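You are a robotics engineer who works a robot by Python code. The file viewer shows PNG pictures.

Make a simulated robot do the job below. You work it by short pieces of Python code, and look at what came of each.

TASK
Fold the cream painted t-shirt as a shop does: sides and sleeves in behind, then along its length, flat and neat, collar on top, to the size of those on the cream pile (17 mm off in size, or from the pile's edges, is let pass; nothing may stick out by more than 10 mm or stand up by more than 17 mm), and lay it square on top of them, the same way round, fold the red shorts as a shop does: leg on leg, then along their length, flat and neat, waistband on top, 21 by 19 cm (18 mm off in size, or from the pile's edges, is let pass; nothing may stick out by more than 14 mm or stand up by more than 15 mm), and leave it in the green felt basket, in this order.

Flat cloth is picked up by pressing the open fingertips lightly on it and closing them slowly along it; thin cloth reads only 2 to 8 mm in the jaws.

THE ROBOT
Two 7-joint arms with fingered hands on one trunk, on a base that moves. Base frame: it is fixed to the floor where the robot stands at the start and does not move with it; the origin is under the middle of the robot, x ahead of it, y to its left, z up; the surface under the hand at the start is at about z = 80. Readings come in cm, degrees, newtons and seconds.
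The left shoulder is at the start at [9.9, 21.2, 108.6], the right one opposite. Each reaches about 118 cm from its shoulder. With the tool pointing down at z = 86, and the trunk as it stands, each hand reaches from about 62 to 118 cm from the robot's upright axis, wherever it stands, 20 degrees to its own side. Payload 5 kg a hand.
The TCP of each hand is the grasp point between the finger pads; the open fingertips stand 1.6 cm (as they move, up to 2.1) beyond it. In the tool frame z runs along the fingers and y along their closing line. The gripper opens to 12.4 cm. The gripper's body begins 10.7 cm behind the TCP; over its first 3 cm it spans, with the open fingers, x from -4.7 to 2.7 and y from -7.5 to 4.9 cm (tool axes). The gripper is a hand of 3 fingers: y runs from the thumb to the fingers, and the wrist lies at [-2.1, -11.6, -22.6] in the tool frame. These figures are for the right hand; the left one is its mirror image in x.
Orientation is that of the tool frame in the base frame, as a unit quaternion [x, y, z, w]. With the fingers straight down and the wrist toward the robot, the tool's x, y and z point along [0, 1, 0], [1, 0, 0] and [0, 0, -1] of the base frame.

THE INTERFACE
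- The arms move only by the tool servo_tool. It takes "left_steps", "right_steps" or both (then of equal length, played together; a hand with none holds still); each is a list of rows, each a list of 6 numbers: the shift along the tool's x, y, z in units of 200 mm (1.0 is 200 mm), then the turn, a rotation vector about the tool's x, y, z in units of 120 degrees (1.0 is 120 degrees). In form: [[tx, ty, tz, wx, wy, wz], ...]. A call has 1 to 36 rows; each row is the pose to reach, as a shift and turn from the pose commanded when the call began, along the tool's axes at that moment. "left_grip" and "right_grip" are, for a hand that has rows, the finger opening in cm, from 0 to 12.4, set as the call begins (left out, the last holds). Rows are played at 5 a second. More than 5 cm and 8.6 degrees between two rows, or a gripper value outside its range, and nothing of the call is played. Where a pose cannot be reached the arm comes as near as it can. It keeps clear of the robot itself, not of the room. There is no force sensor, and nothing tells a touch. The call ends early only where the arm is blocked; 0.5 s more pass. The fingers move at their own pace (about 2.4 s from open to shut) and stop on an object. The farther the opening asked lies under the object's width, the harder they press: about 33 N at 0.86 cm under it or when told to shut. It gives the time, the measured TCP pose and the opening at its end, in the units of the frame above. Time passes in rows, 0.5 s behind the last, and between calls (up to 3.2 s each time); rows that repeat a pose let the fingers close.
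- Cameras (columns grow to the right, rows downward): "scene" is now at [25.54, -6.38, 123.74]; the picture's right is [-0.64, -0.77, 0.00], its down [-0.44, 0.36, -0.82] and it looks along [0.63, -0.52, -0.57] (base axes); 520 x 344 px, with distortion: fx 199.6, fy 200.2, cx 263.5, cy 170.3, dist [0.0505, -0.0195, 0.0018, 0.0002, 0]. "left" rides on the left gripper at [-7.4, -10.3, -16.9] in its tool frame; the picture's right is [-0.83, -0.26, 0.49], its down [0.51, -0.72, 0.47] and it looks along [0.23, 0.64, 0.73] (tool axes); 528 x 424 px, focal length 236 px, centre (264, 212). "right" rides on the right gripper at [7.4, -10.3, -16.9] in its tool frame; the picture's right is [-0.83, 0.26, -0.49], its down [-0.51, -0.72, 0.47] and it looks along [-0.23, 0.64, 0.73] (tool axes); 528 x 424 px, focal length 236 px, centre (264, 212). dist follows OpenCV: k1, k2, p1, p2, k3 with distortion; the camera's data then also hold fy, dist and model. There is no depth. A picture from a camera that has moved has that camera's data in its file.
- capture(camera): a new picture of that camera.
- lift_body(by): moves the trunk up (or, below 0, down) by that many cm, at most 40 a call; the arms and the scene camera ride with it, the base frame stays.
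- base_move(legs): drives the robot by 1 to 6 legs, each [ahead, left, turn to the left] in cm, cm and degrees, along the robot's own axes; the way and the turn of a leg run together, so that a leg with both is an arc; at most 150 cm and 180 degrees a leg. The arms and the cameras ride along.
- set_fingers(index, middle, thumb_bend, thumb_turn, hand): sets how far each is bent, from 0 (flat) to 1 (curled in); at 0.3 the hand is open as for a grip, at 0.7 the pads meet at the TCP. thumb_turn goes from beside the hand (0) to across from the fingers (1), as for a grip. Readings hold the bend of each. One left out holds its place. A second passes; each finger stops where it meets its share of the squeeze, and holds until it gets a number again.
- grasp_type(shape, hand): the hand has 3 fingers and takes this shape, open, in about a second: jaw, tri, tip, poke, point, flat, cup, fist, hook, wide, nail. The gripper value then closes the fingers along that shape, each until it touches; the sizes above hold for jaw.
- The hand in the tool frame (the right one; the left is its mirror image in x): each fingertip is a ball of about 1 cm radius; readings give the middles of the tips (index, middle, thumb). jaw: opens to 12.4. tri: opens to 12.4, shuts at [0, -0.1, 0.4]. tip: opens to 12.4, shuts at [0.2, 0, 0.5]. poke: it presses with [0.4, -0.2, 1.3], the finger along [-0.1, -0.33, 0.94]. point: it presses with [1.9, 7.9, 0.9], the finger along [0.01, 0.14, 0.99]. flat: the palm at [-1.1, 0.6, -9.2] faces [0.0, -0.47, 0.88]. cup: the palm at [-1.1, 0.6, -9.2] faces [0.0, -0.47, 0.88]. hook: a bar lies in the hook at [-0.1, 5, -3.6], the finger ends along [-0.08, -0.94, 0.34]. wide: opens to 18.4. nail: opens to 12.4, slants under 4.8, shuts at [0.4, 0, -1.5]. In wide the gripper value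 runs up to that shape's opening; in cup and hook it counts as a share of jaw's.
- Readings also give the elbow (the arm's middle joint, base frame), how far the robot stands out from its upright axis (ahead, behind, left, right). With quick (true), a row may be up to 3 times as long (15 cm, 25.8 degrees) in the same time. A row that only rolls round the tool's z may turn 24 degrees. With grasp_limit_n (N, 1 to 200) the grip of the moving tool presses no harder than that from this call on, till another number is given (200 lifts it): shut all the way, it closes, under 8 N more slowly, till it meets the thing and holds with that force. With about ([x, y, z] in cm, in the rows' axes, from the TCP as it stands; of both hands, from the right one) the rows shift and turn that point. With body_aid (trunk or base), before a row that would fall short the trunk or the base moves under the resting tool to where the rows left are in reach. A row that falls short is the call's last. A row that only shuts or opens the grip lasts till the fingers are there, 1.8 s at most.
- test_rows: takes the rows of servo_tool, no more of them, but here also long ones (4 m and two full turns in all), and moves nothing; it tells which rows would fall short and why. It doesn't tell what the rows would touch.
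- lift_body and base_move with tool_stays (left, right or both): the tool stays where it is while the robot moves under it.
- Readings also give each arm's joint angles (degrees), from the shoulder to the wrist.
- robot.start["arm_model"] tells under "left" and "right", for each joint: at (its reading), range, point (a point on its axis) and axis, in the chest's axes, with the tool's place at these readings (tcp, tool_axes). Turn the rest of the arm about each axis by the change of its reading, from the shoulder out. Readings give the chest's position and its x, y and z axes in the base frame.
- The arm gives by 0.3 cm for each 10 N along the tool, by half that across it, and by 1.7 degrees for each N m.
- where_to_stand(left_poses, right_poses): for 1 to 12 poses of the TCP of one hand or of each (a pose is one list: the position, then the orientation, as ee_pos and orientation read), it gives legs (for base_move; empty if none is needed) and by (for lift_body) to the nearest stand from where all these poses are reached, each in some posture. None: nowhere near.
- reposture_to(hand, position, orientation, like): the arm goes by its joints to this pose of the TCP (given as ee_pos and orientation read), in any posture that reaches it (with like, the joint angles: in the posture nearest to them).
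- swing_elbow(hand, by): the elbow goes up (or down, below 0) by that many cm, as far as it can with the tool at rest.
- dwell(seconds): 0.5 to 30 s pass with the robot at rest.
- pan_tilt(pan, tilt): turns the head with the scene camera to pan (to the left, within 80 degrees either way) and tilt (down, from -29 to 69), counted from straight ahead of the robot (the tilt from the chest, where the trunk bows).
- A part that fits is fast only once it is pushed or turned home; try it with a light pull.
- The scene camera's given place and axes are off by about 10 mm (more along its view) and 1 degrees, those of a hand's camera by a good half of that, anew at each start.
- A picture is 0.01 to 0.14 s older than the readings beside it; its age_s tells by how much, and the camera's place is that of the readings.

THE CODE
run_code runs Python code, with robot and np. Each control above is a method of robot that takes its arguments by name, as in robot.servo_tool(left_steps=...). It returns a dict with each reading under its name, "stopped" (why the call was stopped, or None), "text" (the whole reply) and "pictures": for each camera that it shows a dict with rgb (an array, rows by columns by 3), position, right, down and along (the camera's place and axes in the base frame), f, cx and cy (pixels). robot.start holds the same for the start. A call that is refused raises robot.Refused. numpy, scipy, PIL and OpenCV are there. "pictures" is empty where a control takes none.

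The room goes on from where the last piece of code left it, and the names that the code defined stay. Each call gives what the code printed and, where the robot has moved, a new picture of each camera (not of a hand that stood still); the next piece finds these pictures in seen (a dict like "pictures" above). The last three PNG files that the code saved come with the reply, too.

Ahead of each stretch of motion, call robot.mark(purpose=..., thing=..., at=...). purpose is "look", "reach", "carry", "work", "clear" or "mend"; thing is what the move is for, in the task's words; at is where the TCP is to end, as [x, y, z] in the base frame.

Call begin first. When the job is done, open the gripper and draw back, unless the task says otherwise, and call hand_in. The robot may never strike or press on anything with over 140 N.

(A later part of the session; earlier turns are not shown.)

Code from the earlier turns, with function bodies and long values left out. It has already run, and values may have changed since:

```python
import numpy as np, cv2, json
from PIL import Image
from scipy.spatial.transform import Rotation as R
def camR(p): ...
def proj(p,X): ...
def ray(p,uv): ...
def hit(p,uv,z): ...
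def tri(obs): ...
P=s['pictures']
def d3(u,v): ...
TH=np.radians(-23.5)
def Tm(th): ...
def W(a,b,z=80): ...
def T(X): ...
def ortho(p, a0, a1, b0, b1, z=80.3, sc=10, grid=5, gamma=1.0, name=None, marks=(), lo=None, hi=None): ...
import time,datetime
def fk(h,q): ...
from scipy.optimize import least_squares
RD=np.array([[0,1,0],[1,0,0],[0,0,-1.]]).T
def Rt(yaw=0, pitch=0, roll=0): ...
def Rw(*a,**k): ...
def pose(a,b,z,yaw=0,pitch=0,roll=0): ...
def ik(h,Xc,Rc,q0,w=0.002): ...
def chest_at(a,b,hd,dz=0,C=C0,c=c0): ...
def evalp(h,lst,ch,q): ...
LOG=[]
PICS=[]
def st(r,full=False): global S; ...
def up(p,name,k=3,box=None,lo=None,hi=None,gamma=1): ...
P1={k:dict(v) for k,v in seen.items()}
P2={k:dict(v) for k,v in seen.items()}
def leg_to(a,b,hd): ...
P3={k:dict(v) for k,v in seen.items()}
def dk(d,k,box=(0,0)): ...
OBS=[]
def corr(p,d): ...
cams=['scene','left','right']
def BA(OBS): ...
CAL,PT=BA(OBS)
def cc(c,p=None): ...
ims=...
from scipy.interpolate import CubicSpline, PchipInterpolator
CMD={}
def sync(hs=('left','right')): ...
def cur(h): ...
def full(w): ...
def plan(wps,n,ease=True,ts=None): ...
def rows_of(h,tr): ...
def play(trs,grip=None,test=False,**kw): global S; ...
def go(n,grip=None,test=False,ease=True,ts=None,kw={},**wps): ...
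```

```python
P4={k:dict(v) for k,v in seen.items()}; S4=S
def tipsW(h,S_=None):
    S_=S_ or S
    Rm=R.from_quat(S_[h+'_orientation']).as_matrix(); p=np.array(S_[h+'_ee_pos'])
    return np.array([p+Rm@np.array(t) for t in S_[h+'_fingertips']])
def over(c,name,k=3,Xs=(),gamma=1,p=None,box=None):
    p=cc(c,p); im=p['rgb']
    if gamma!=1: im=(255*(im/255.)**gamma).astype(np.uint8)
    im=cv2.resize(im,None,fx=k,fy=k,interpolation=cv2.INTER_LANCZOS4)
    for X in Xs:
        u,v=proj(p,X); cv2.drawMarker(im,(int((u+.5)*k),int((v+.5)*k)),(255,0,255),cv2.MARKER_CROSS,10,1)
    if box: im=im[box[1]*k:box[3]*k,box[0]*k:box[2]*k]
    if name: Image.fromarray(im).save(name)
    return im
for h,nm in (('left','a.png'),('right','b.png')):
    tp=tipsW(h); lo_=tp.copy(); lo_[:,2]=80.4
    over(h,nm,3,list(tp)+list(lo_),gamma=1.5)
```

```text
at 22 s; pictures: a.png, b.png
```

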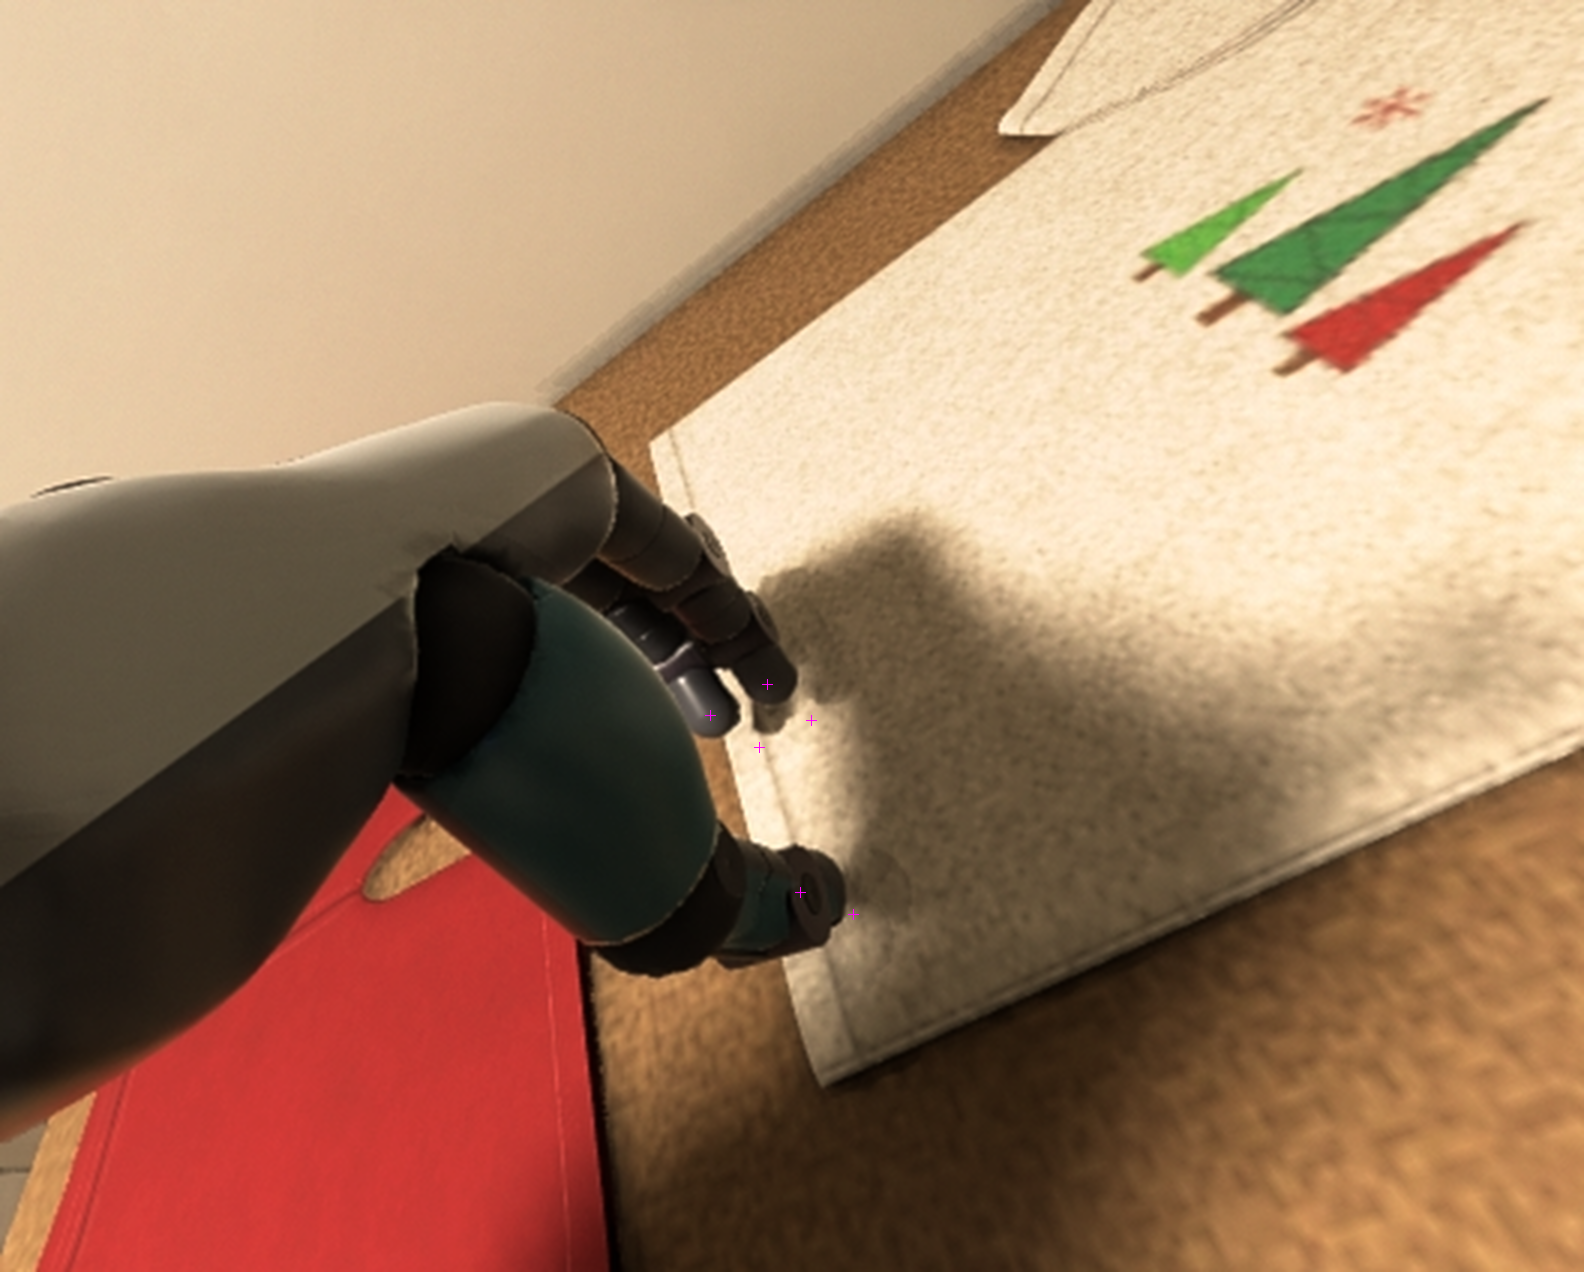

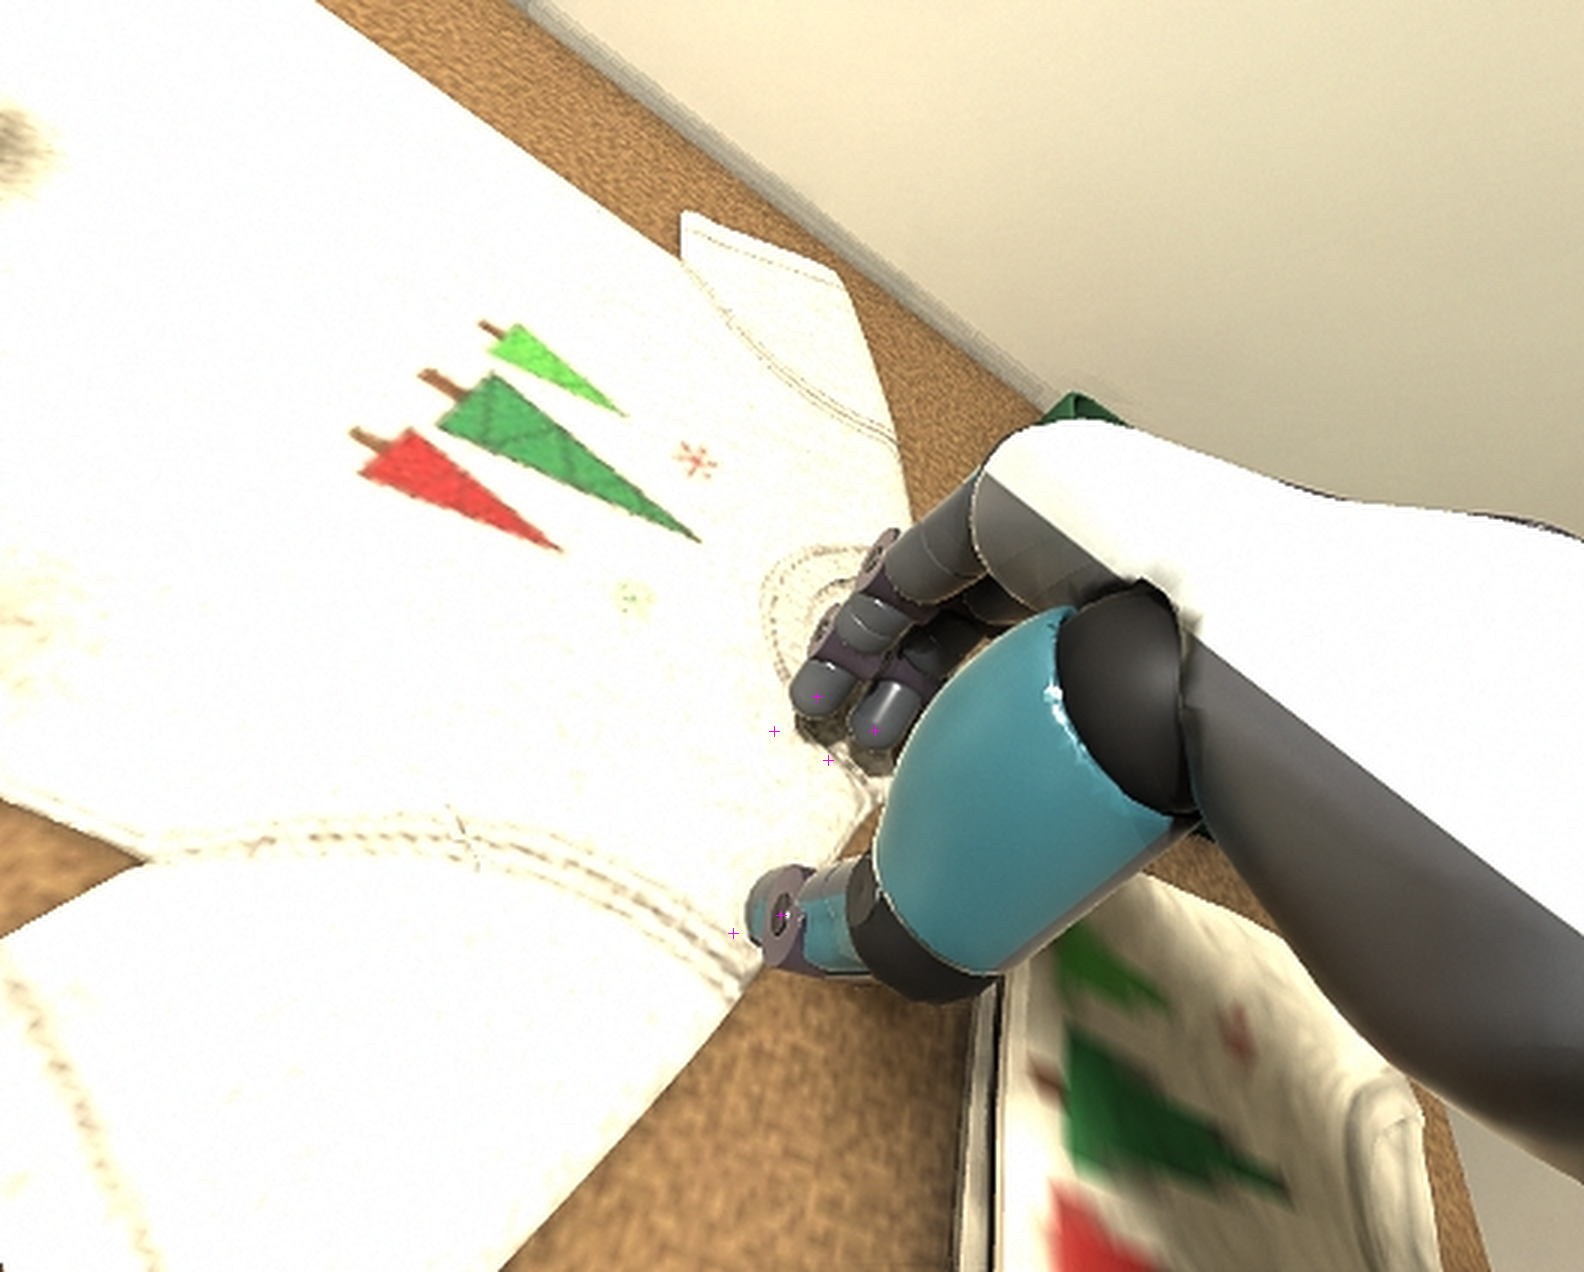

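```python
OBS.append(('left',P4['left'],dk(dict(hemfar=(649,442),hemnear=(823,1086),slFlo=(999,128),gtip=(1551,97),rtip=(1533,219),ltip=(1306,168),rfl=(1393,107),crotch=(365,893)),3)))
OBS.append(('right',P4['right'],dk(dict(slFlo=(683,211),gtip=(704,544),rtip=(567,553),ltip=(630,418),rfl=(696,461),gfl=(632,598),Pgtip=(1292,1198),Prfl=(1238,1036),PcolF=(1421,1117)),3)))
CAL,PT=BA(OBS)
for c in CAL: print(c,CAL[c].round(2))
for n in PT: print(n,T(PT[n]).round(2),end='; ')
for h in ('left','right'): print(h,[T(t).round(2) for t in tipsW(h)])
```

```text
rms 0.6548069329892326 zt 80.11548670525703 +- 0.382312645069559
scene [-0.32  0.08  0.75  0.35 -0.55  0.29]
left [ 0.28  0.23 -0.32  0.08  0.   -0.46]
right [-0.21 -0.34 -0.32  0.2   0.01 -0.18]
PFL [ 85.68 -63.15  82.68]; PNL [ 66.89 -61.67  86.35]; PcolF [ 82.62 -84.38  82.91]; Pgfl [ 73.4  -72.34  83.72]; Pgtip [ 77.2  -73.78  83.61]; Prfl [ 81.38 -71.94  83.69]; Prtip [ 73.44 -70.04  83.5 ]; colF [ 96.62 -58.68  80.15]; colN [ 85.98 -59.02  79.57]; crotch [89.62  7.7  80.33]; farin [92.97 -5.05 80.77]; farout [112.03  -4.18  80.98]; gfl [ 87.04 -46.2   80.44]; gtip [ 91.18 -47.48  80.38]; hemfar [107.12 -13.51  80.52]; hemnear [ 74.13 -13.81  80.61]; ltip [ 95.02 -42.41  80.41]; nearin [87.29 -5.41 80.57]; nearout [68.28 -6.41 80.99]; rfl [ 95.04 -45.6   80.44]; rtip [ 87.26 -43.46  80.45]; slFlo [111.33 -38.11  80.63]; slFtop [117.45 -47.36  80.24]; slNlo [ 70.56 -38.49  80.68]; slNtop [ 65.01 -47.76  80.58]; tabFL [120.14  33.08  80.11]; tabNL [62.1  33.2  80.11]; tabNR [ 61.9  -92.64  80.11]; wfar [101.35  28.16  81.82]; wmid [88.78 24.44 80.72]; wnear [74.9  26.92 81.07]; left [array([ 84.92, -17.16,  83.46]), array([ 85.06, -14.87,  83.47]), array([ 78.  , -16.35,  83.68])]
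right [array([ 85.2 , -52.92,  83.43]), array([ 85.26, -55.28,  83.42]), array([ 78.18, -53.76,  83.48])]
at 22 s; pictures: none, as the robot has not moved
```

```python
go(4,left=[(81.3,-16.6,81.7,0,1.5)],right=[(81.85,-53.4,81.7)]);
print(S['left_bend'],S['right_bend'],S4['left_bend'],S4['right_bend'])
def zoom(name='a.png',k=5,gamma=1.5):
    l=over('left',None,k,gamma=gamma,box=(190,170,370,380)); r=over('right',None,k,gamma=gamma,box=(160,170,340,380))
    Image.fromarray(np.hstack([l,r])).save(name)
```

```text
t 23.2 stopped None wall 9s ["left joints allow a turn about the tool's z of", "right joints allow a turn about the tool's z of"]
  left [ 81.35 -16.65  81.73] err [ 0.05 -0.05  0.03] rot [ 0.2 -0.1 -0.1] w 4.95 tipz [81.3  81.31 81.4 ] tips [[-0.79, 3.38, 0.51], [1.5, 3.52, 0.49], [0.01, -3.54, 0.25]] elb [ 40.  19. 104.] q [ 64.  50. -60. 112.  27. -69.  58.]
  right [ 81.89 -53.37  81.79] err [0.04 0.03 0.09] rot [ 0.1  0.2 -0.1] w 4.83 tipz [81.3  81.28 81.34] tips [[0.77, 3.38, 0.49], [-1.59, 3.44, 0.5], [-0.06, -3.64, 0.46]] elb [ 42. -90. 104.] q [ 66.  46. -61. 110.  28. -73.  59.]
[0.54, 0.54, 0.53, 1.0] [0.54, 0.54, 0.55, 1.0] [0.54, 0.54, 0.53, 1.0] [0.54, 0.54, 0.55, 1.0]
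at 23 s; pictures: scene, right, left
```

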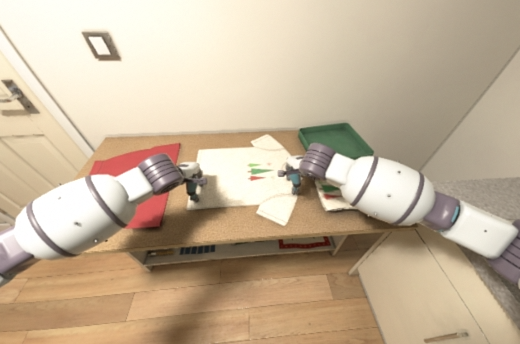

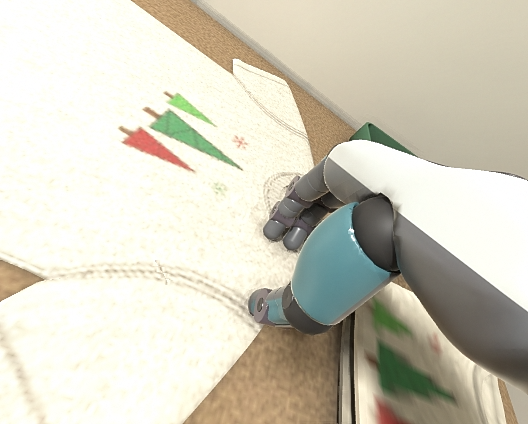

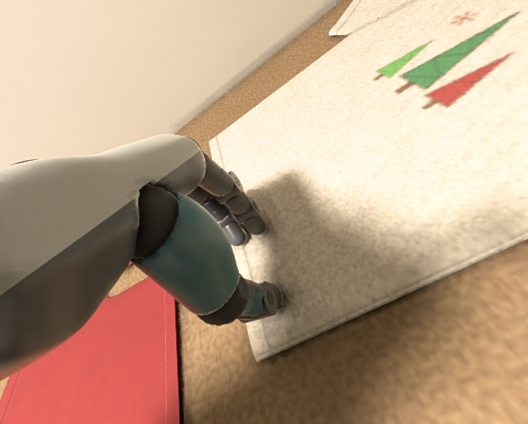

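```python
go(2,left=[(81.3,-16.6,81.3,0,1.5)],right=[(81.85,-53.4,81.3)]);
print(S['left_bend'],S['right_bend'])
zoom()
```

```text
t 24.1 stopped None wall 12s ["left joints allow a turn about the tool's z of", "right joints allow a turn about the tool's z of"]
  left [ 81.36 -16.6   81.66] err [0.06 0.   0.36] rot [0.3 0.  0. ] w 4.8 tipz [81.22 81.25 81.14] tips [[-0.79, 3.38, 0.51], [1.5, 3.52, 0.49], [-0.06, -3.5, 0.44]] elb [ 40.  19. 105.] q [ 65.  50. -60. 111.  28. -69.  59.]
  right [ 81.94 -53.38  81.74] err [0.09 0.02 0.44] rot [-0.3 -0.  -0.1] w 4.89 tipz [81.26 81.34 81.26] tips [[0.77, 3.38, 0.49], [-1.49, 3.38, 0.42], [-0.06, -3.64, 0.46]] elb [ 43. -90. 104.] q [ 66.  46. -62. 110.  27. -72.  60.]
[0.54, 0.54, 0.55, 1.0] [0.54, 0.54, 0.54, 1.0]
at 24 s; pictures: scene, a.png
```

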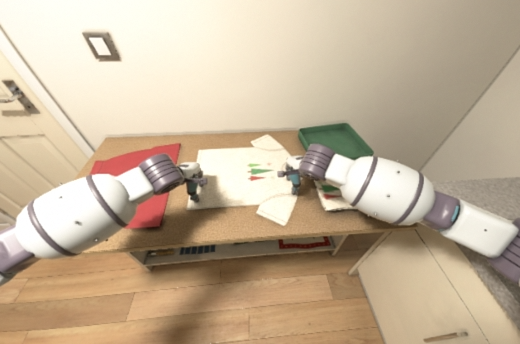

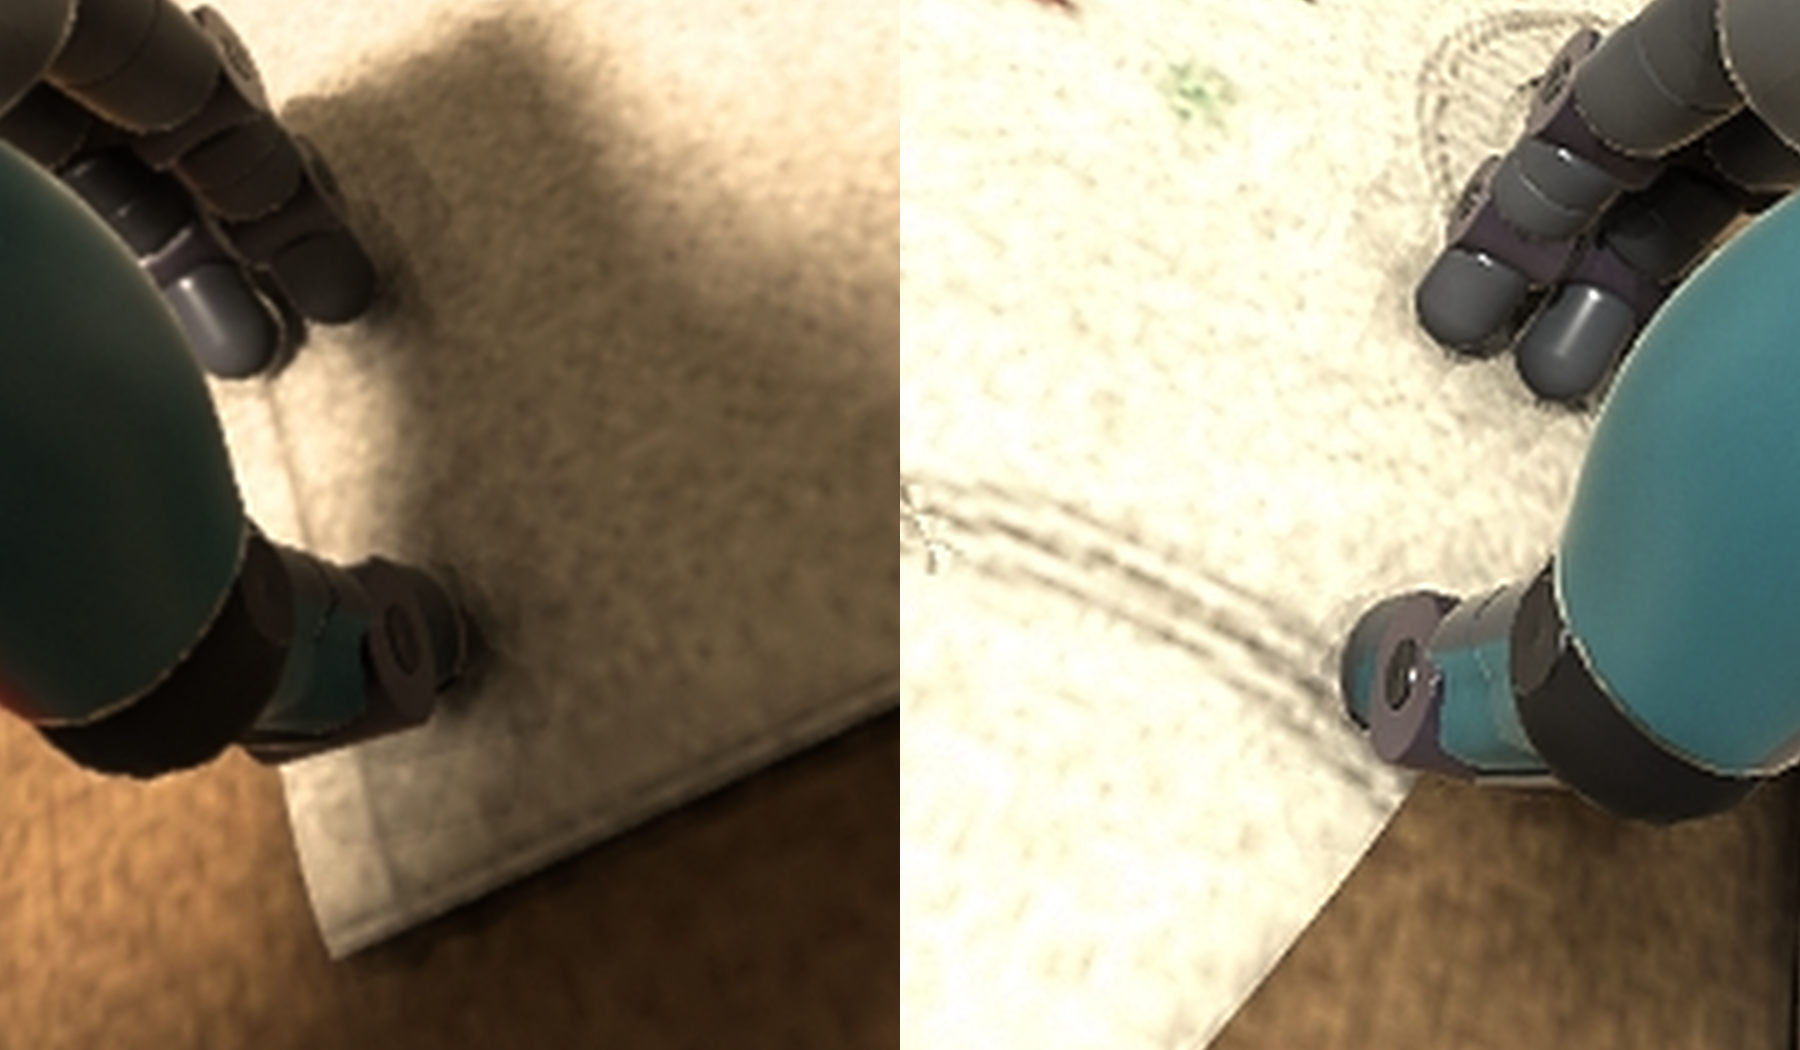

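```python
robot.mark(purpose='work',thing='cream t-shirt, pinch the near fold line',at=list(W(81.85,-53.4,81.5)))
L=[(81.3,-16.6,81.45,0,1.0)];Rr_=[(81.85,-53.4,81.5)]
go(2,grip=3.4,left=L,right=Rr_);
go(2,grip=1.8,left=L,right=Rr_);
r=go(3,grip=0,left=L,right=Rr_);
def fresh():
    for c in ('left','right','scene'):
        seen[c]=robot.capture(camera=c)['pictures'][c]
fresh(); zoom()
```

```text
t 25.2 stopped None wall 18s ["left joints allow a turn about the tool's z of", "right joints allow a turn about the tool's z of"]
  left [ 81.36 -16.61  81.53] err [ 0.06 -0.01  0.08] rot [-0.2  0.   0. ] w 2.69 tipz [81.35 81.38 81.74] tips [[-0.79, 1.29, 0.21], [1.5, 2.04, 0.19], [-0.18, -0.83, -0.23]] elb [ 40.  19. 105.] q [ 64.  50. -60. 111.  27. -69.  59.]
  right [ 81.83 -53.54  81.56] err [-0.02 -0.14  0.06] rot [0.2 0.1 0. ] w 3.03 tipz [81.47 81.24 81.71] tips [[0.81, 1.34, 0.09], [-1.6, 2.11, 0.31], [0.19, -0.99, -0.15]] elb [ 43. -90. 104.] q [ 66.  46. -62. 110.  28. -72.  60.]
t 26.2 stopped None wall 17s ["left joints allow a turn about the tool's z of", "right joints allow a turn about the tool's z of"]
  left [ 81.46 -16.77  81.56] err [ 0.16 -0.17  0.11] rot [-0.4 -0.2  0. ] w 1.32 tipz [81.22 81.25 81.43] tips [[-0.87, 1.13, 0.37], [1.52, 1.47, 0.34], [-0.08, -1.07, 0.1]] elb [ 40.  19. 105.] q [ 64.  50. -60. 111.  27. -69.  59.]
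  right [ 81.79 -53.44  81.59] err [-0.06 -0.04  0.09] rot [0.1 0.1 0. ] w 1.27 tipz [81.28 81.27 81.46] tips [[0.75, 1.04, 0.31], [-1.63, 1.21, 0.32], [0.17, -1.03, 0.13]] elb [ 43. -90. 104.] q [ 66.  46. -62. 110.  27. -72.  60.]
t 27.6 stopped None wall 32s ["left joints allow a turn about the tool's z of", "right joints allow a turn about the tool's z of"]
  left [ 81.28 -16.84  81.66] err [-0.02 -0.24  0.21] rot [-0.4 -0.2  0.1] w 0.05 tipz [81.1  81.37 81.54] tips [[-0.97, 0.61, 0.58], [1.59, 0.83, 0.3], [0.19, -0.52, 0.11]] elb [ 40.  19. 105.] q [ 64.  50. -60. 111.  27. -69.  59.]
  right [ 81.78 -53.49  81.61] err [-0.07 -0.09  0.11] rot [0.1 0.1 0. ] w 0.21 tipz [81.2  81.29 81.41] tips [[0.76, 0.83, 0.41], [-1.48, 0.63, 0.32], [-0.05, -0.86, 0.2]] elb [ 43. -90. 104.] q [ 66.  46. -62. 110.  27. -72.  60.]
at 28 s; pictures: scene, right, left, a.png
```

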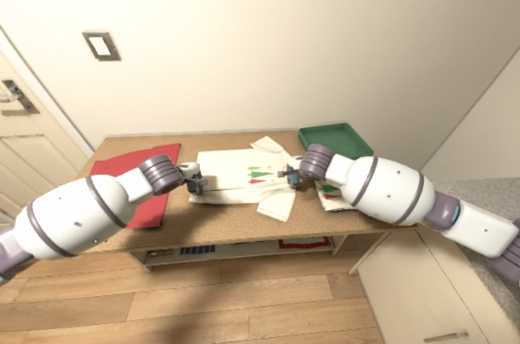

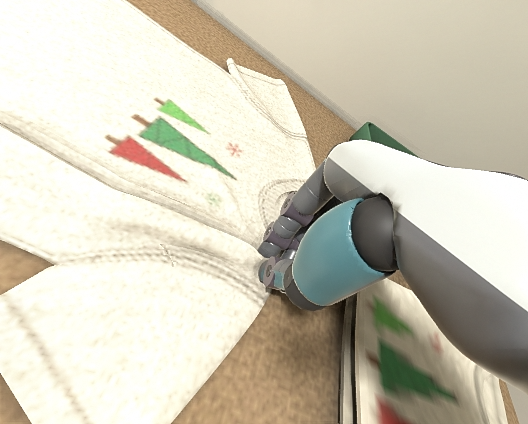

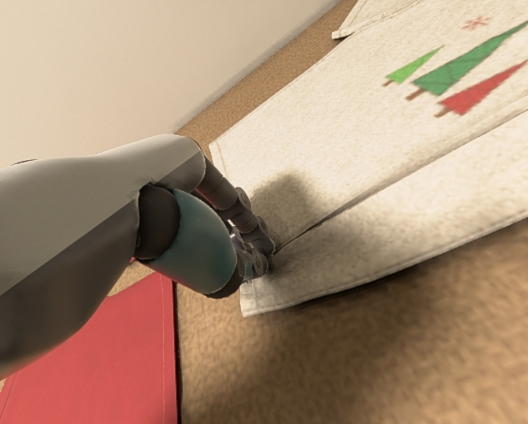

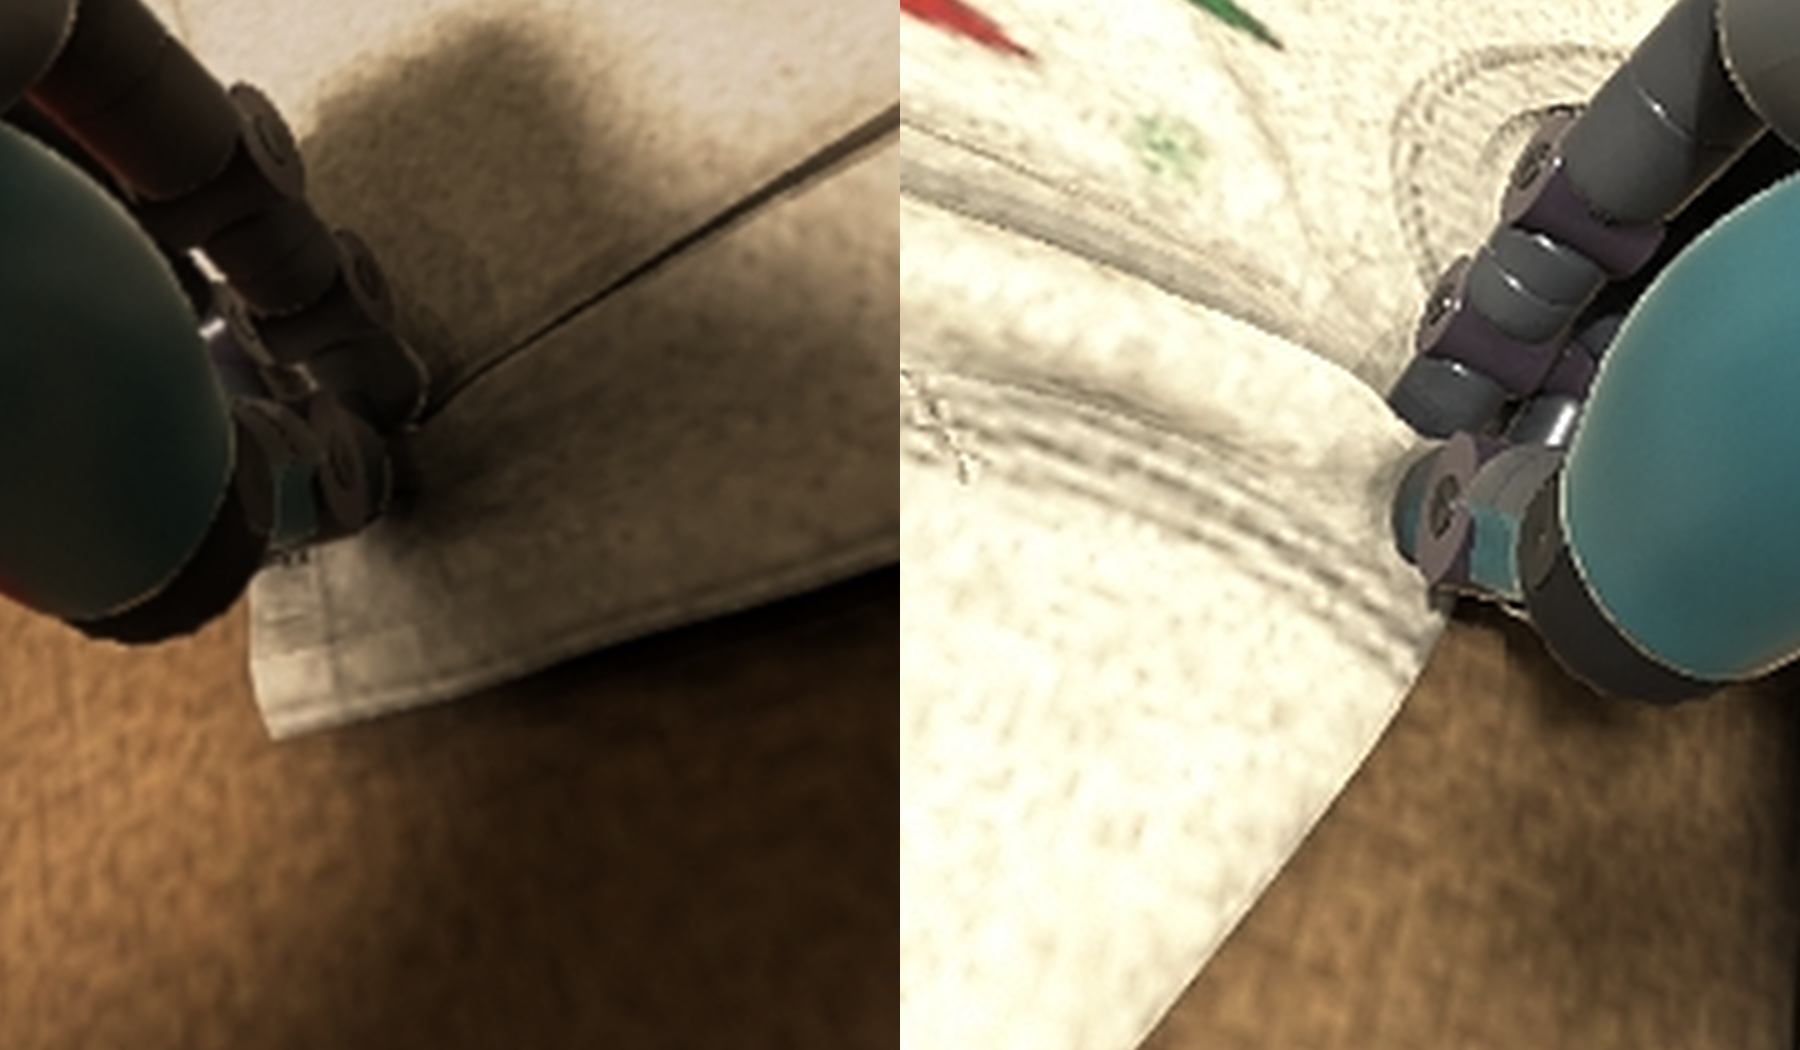

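```python
def tops(name='a.png',a0=62,a1=122,b0=-66,b1=-6,z=80.5,sc=12,gamma=1.6,cs=('scene','left','right'),grid=5):
    ims=[ortho(cc(c),a0,a1,b0,b1,z=z,sc=sc,gamma=gamma,grid=grid) for c in cs]
    Image.fromarray(np.hstack(ims)).save(name)
tops('b.png',sc=10)
robot.mark(purpose='work',thing='cream t-shirt, fold near side in behind',at=list(W(87,-53.5,89)))
go(7,left=[(82.3,-16.55,84.0,0,1),(86.3,-16.4,89.0,0,0)],right=[(82.85,-53.45,84.0),(86.85,-53.5,89.0)]);
fresh()
up(seen['scene'],'a.png',6,box=(150,110,350,240))
Image.fromarray(np.hstack([over('left',None,2,gamma=1.2),over('right',None,2,gamma=1.5)])).save('c.png')
```

```text
t 30.2 stopped None wall 80s ["left joints allow a turn about the tool's z of", "right joints allow a turn about the tool's z of"]
  left [ 86.37 -16.31  88.91] err [ 0.07  0.09 -0.09] rot [-0.3 -0.2  0. ] w 0.02 tipz [88.34 88.61 88.8 ] tips [[-0.97, 0.61, 0.58], [1.59, 0.83, 0.3], [0.19, -0.52, 0.11]] elb [ 45.  18. 107.] q [ 72.  48. -58. 108.  36. -74.  53.]
  right [ 86.73 -53.65  88.96] err [-0.12 -0.15 -0.04] rot [0.1 0.1 0. ] w 0.0 tipz [88.46 88.64 88.76] tips [[0.91, 0.67, 0.5], [-1.48, 0.63, 0.32], [-0.05, -0.86, 0.2]] elb [ 46. -89. 107.] q [ 73.  44. -59. 107.  34. -76.  55.]
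at 30 s; pictures: scene, right, left, b.png, a.png
```

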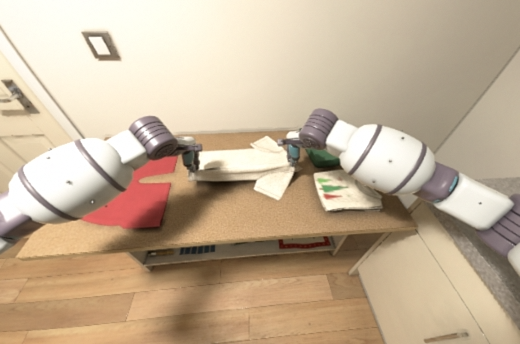

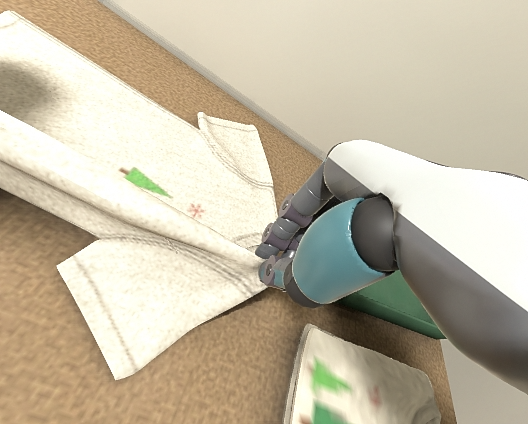

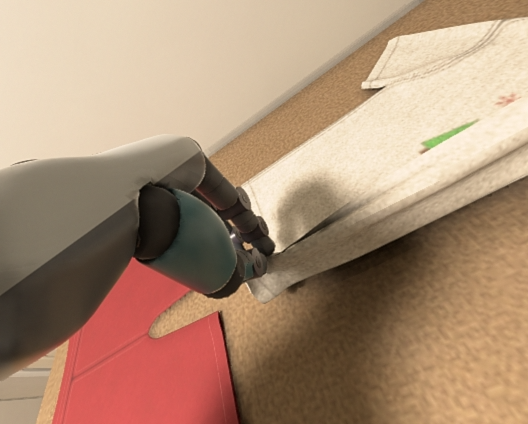

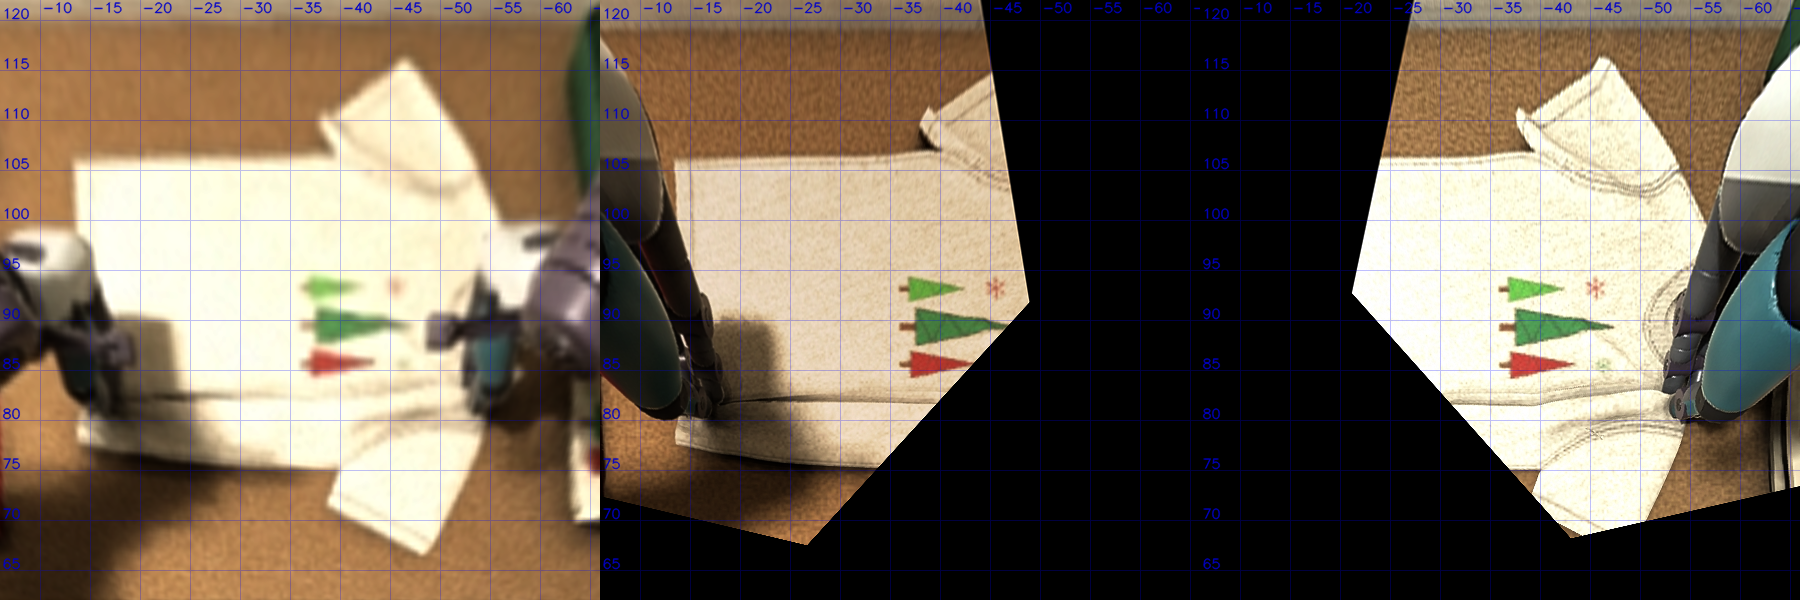

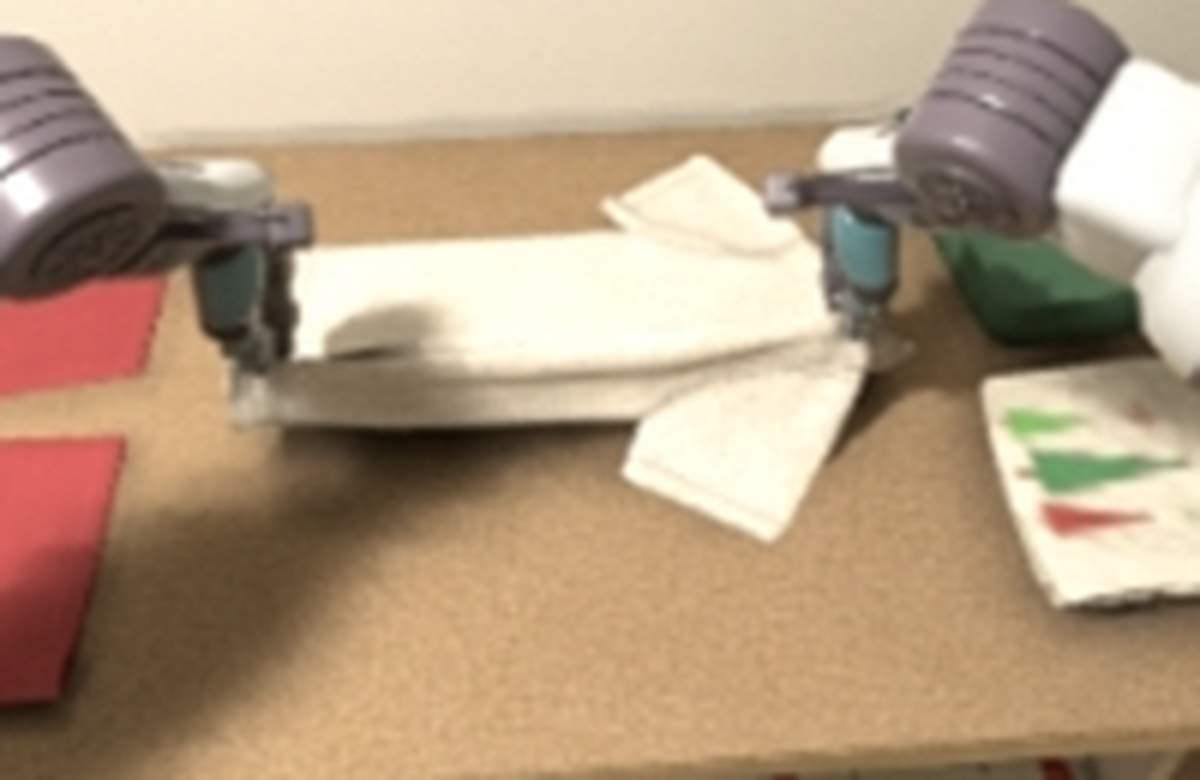

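```python
over('left','a.png',5,gamma=0.9,box=(200,110,528,340)); over('right','b.png',4,gamma=2.0,box=(0,90,380,400));
```

```text
at 30 s; pictures: a.png, b.png
```

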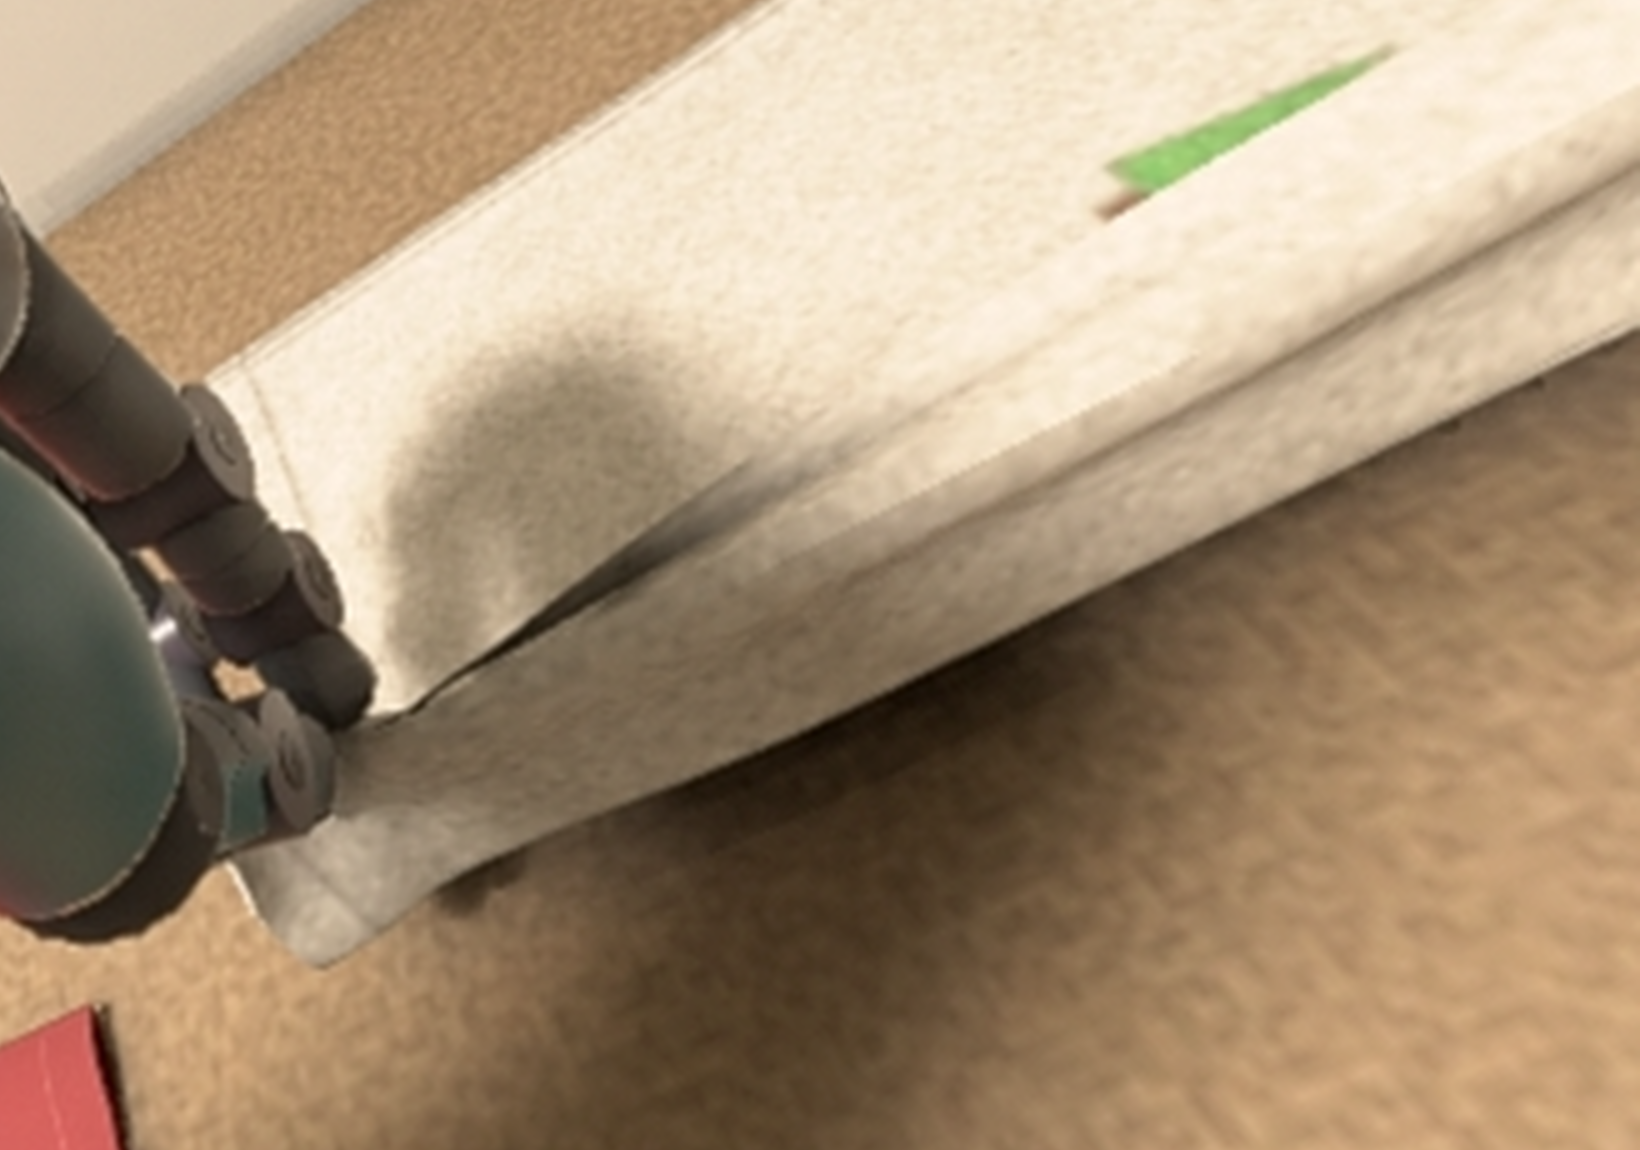

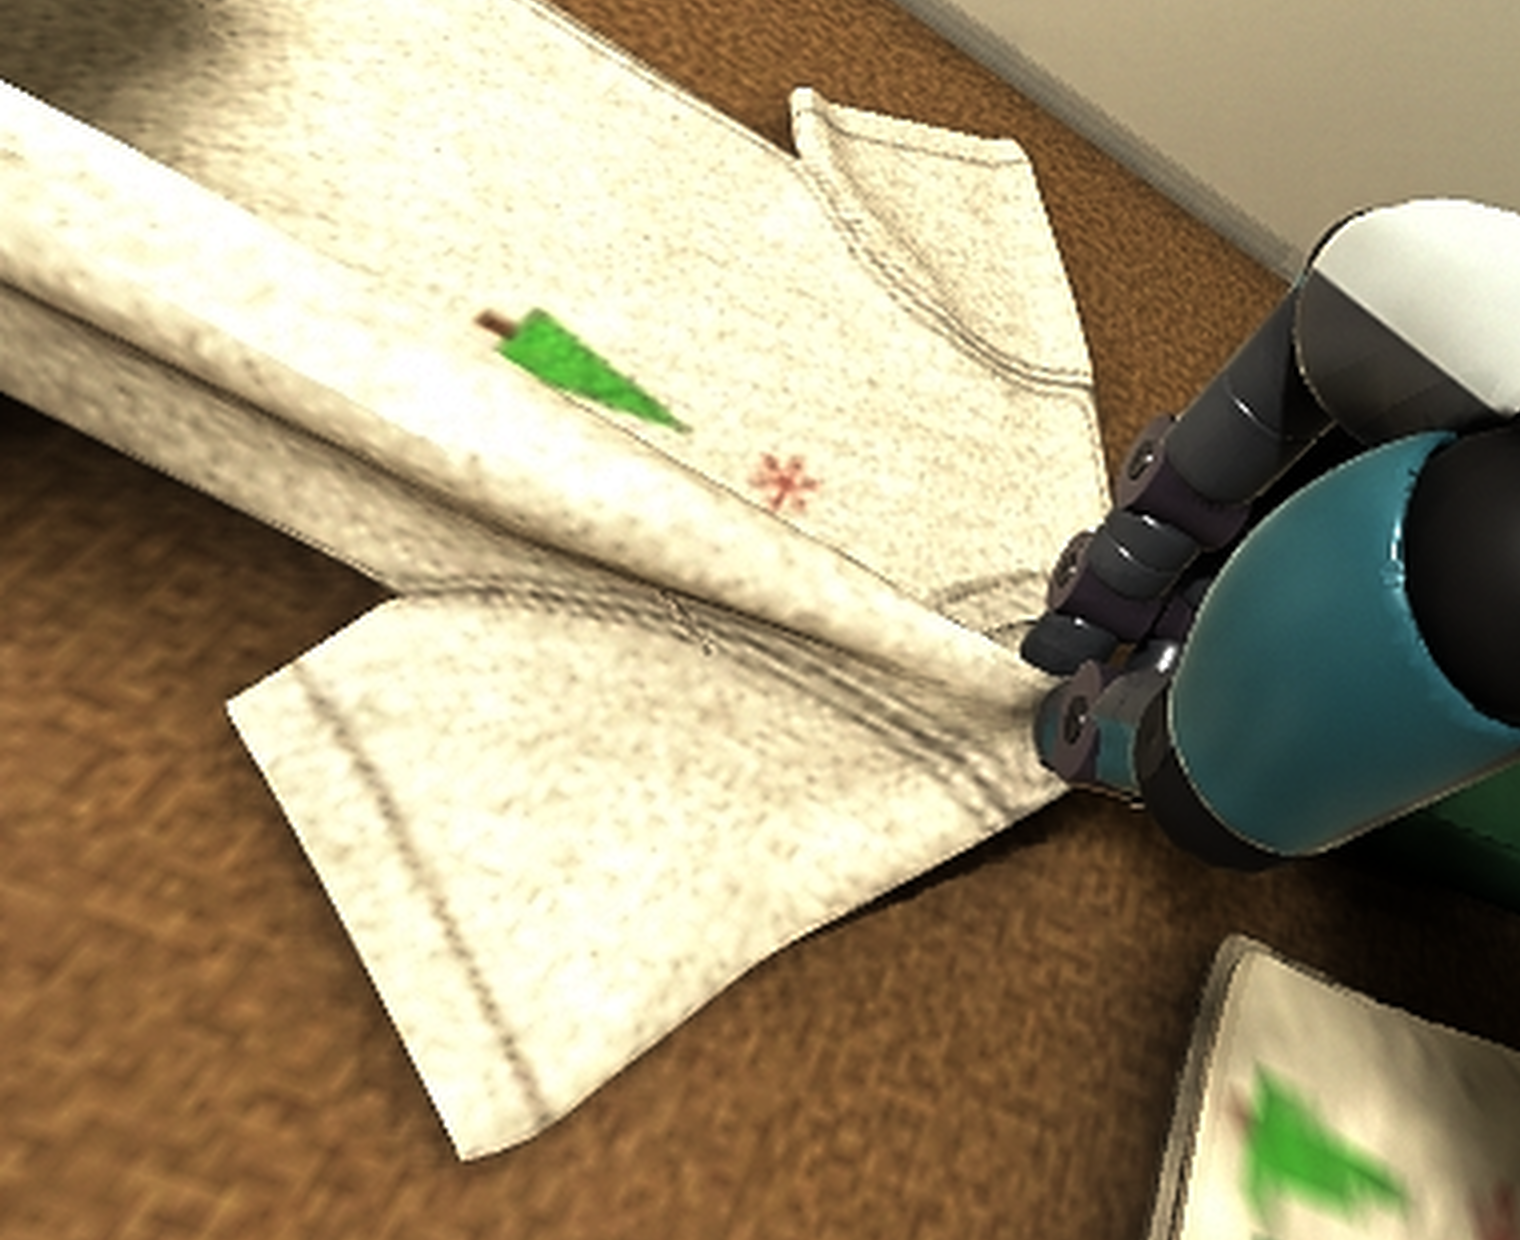

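```python
robot.mark(purpose='work',thing='cream t-shirt, fold near side in behind',at=list(W(96.3,-53.5,96.5)))
go(8,left=[(95.8,-16.4,96.5)],right=[(96.3,-53.5,96.5)]);
def views(box=(150,100,350,230),gl=1.0,gr=1.6):
    up(seen['scene'],'a.png',7,box=box,gamma=1.5)
    Image.fromarray(np.hstack([over('left',None,3,gamma=gl,box=(190,40,528,424)),over('right',None,3,gamma=gr,box=(0,40,340,424))])).save('b.png')
fresh(); views()
```

```text
t 32.5 stopped None wall 59s ["left joints allow a turn about the tool's z of", "right joints allow a turn about the tool's z of"]
  left [ 95.85 -16.27  96.61] err [0.05 0.13 0.11] rot [-0.1 -0.2  0. ] w 0.02 tipz [96.04 96.31 96.5 ] tips [[-0.97, 0.61, 0.58], [1.59, 0.83, 0.3], [0.19, -0.52, 0.11]] elb [ 50.  13. 110.] q [ 82.  41. -56.  94.  42. -76.  44.]
  right [ 96.15 -53.57  96.48] err [-0.15 -0.07 -0.02] rot [0.2 0.1 0. ] w 0.0 tipz [95.98 96.15 96.28] tips [[0.91, 0.67, 0.5], [-1.48, 0.63, 0.32], [-0.05, -0.86, 0.2]] elb [ 53. -85. 110.] q [ 83.  38. -57.  94.  40. -77.  46.]
at 33 s; pictures: scene, right, left, a.png
```

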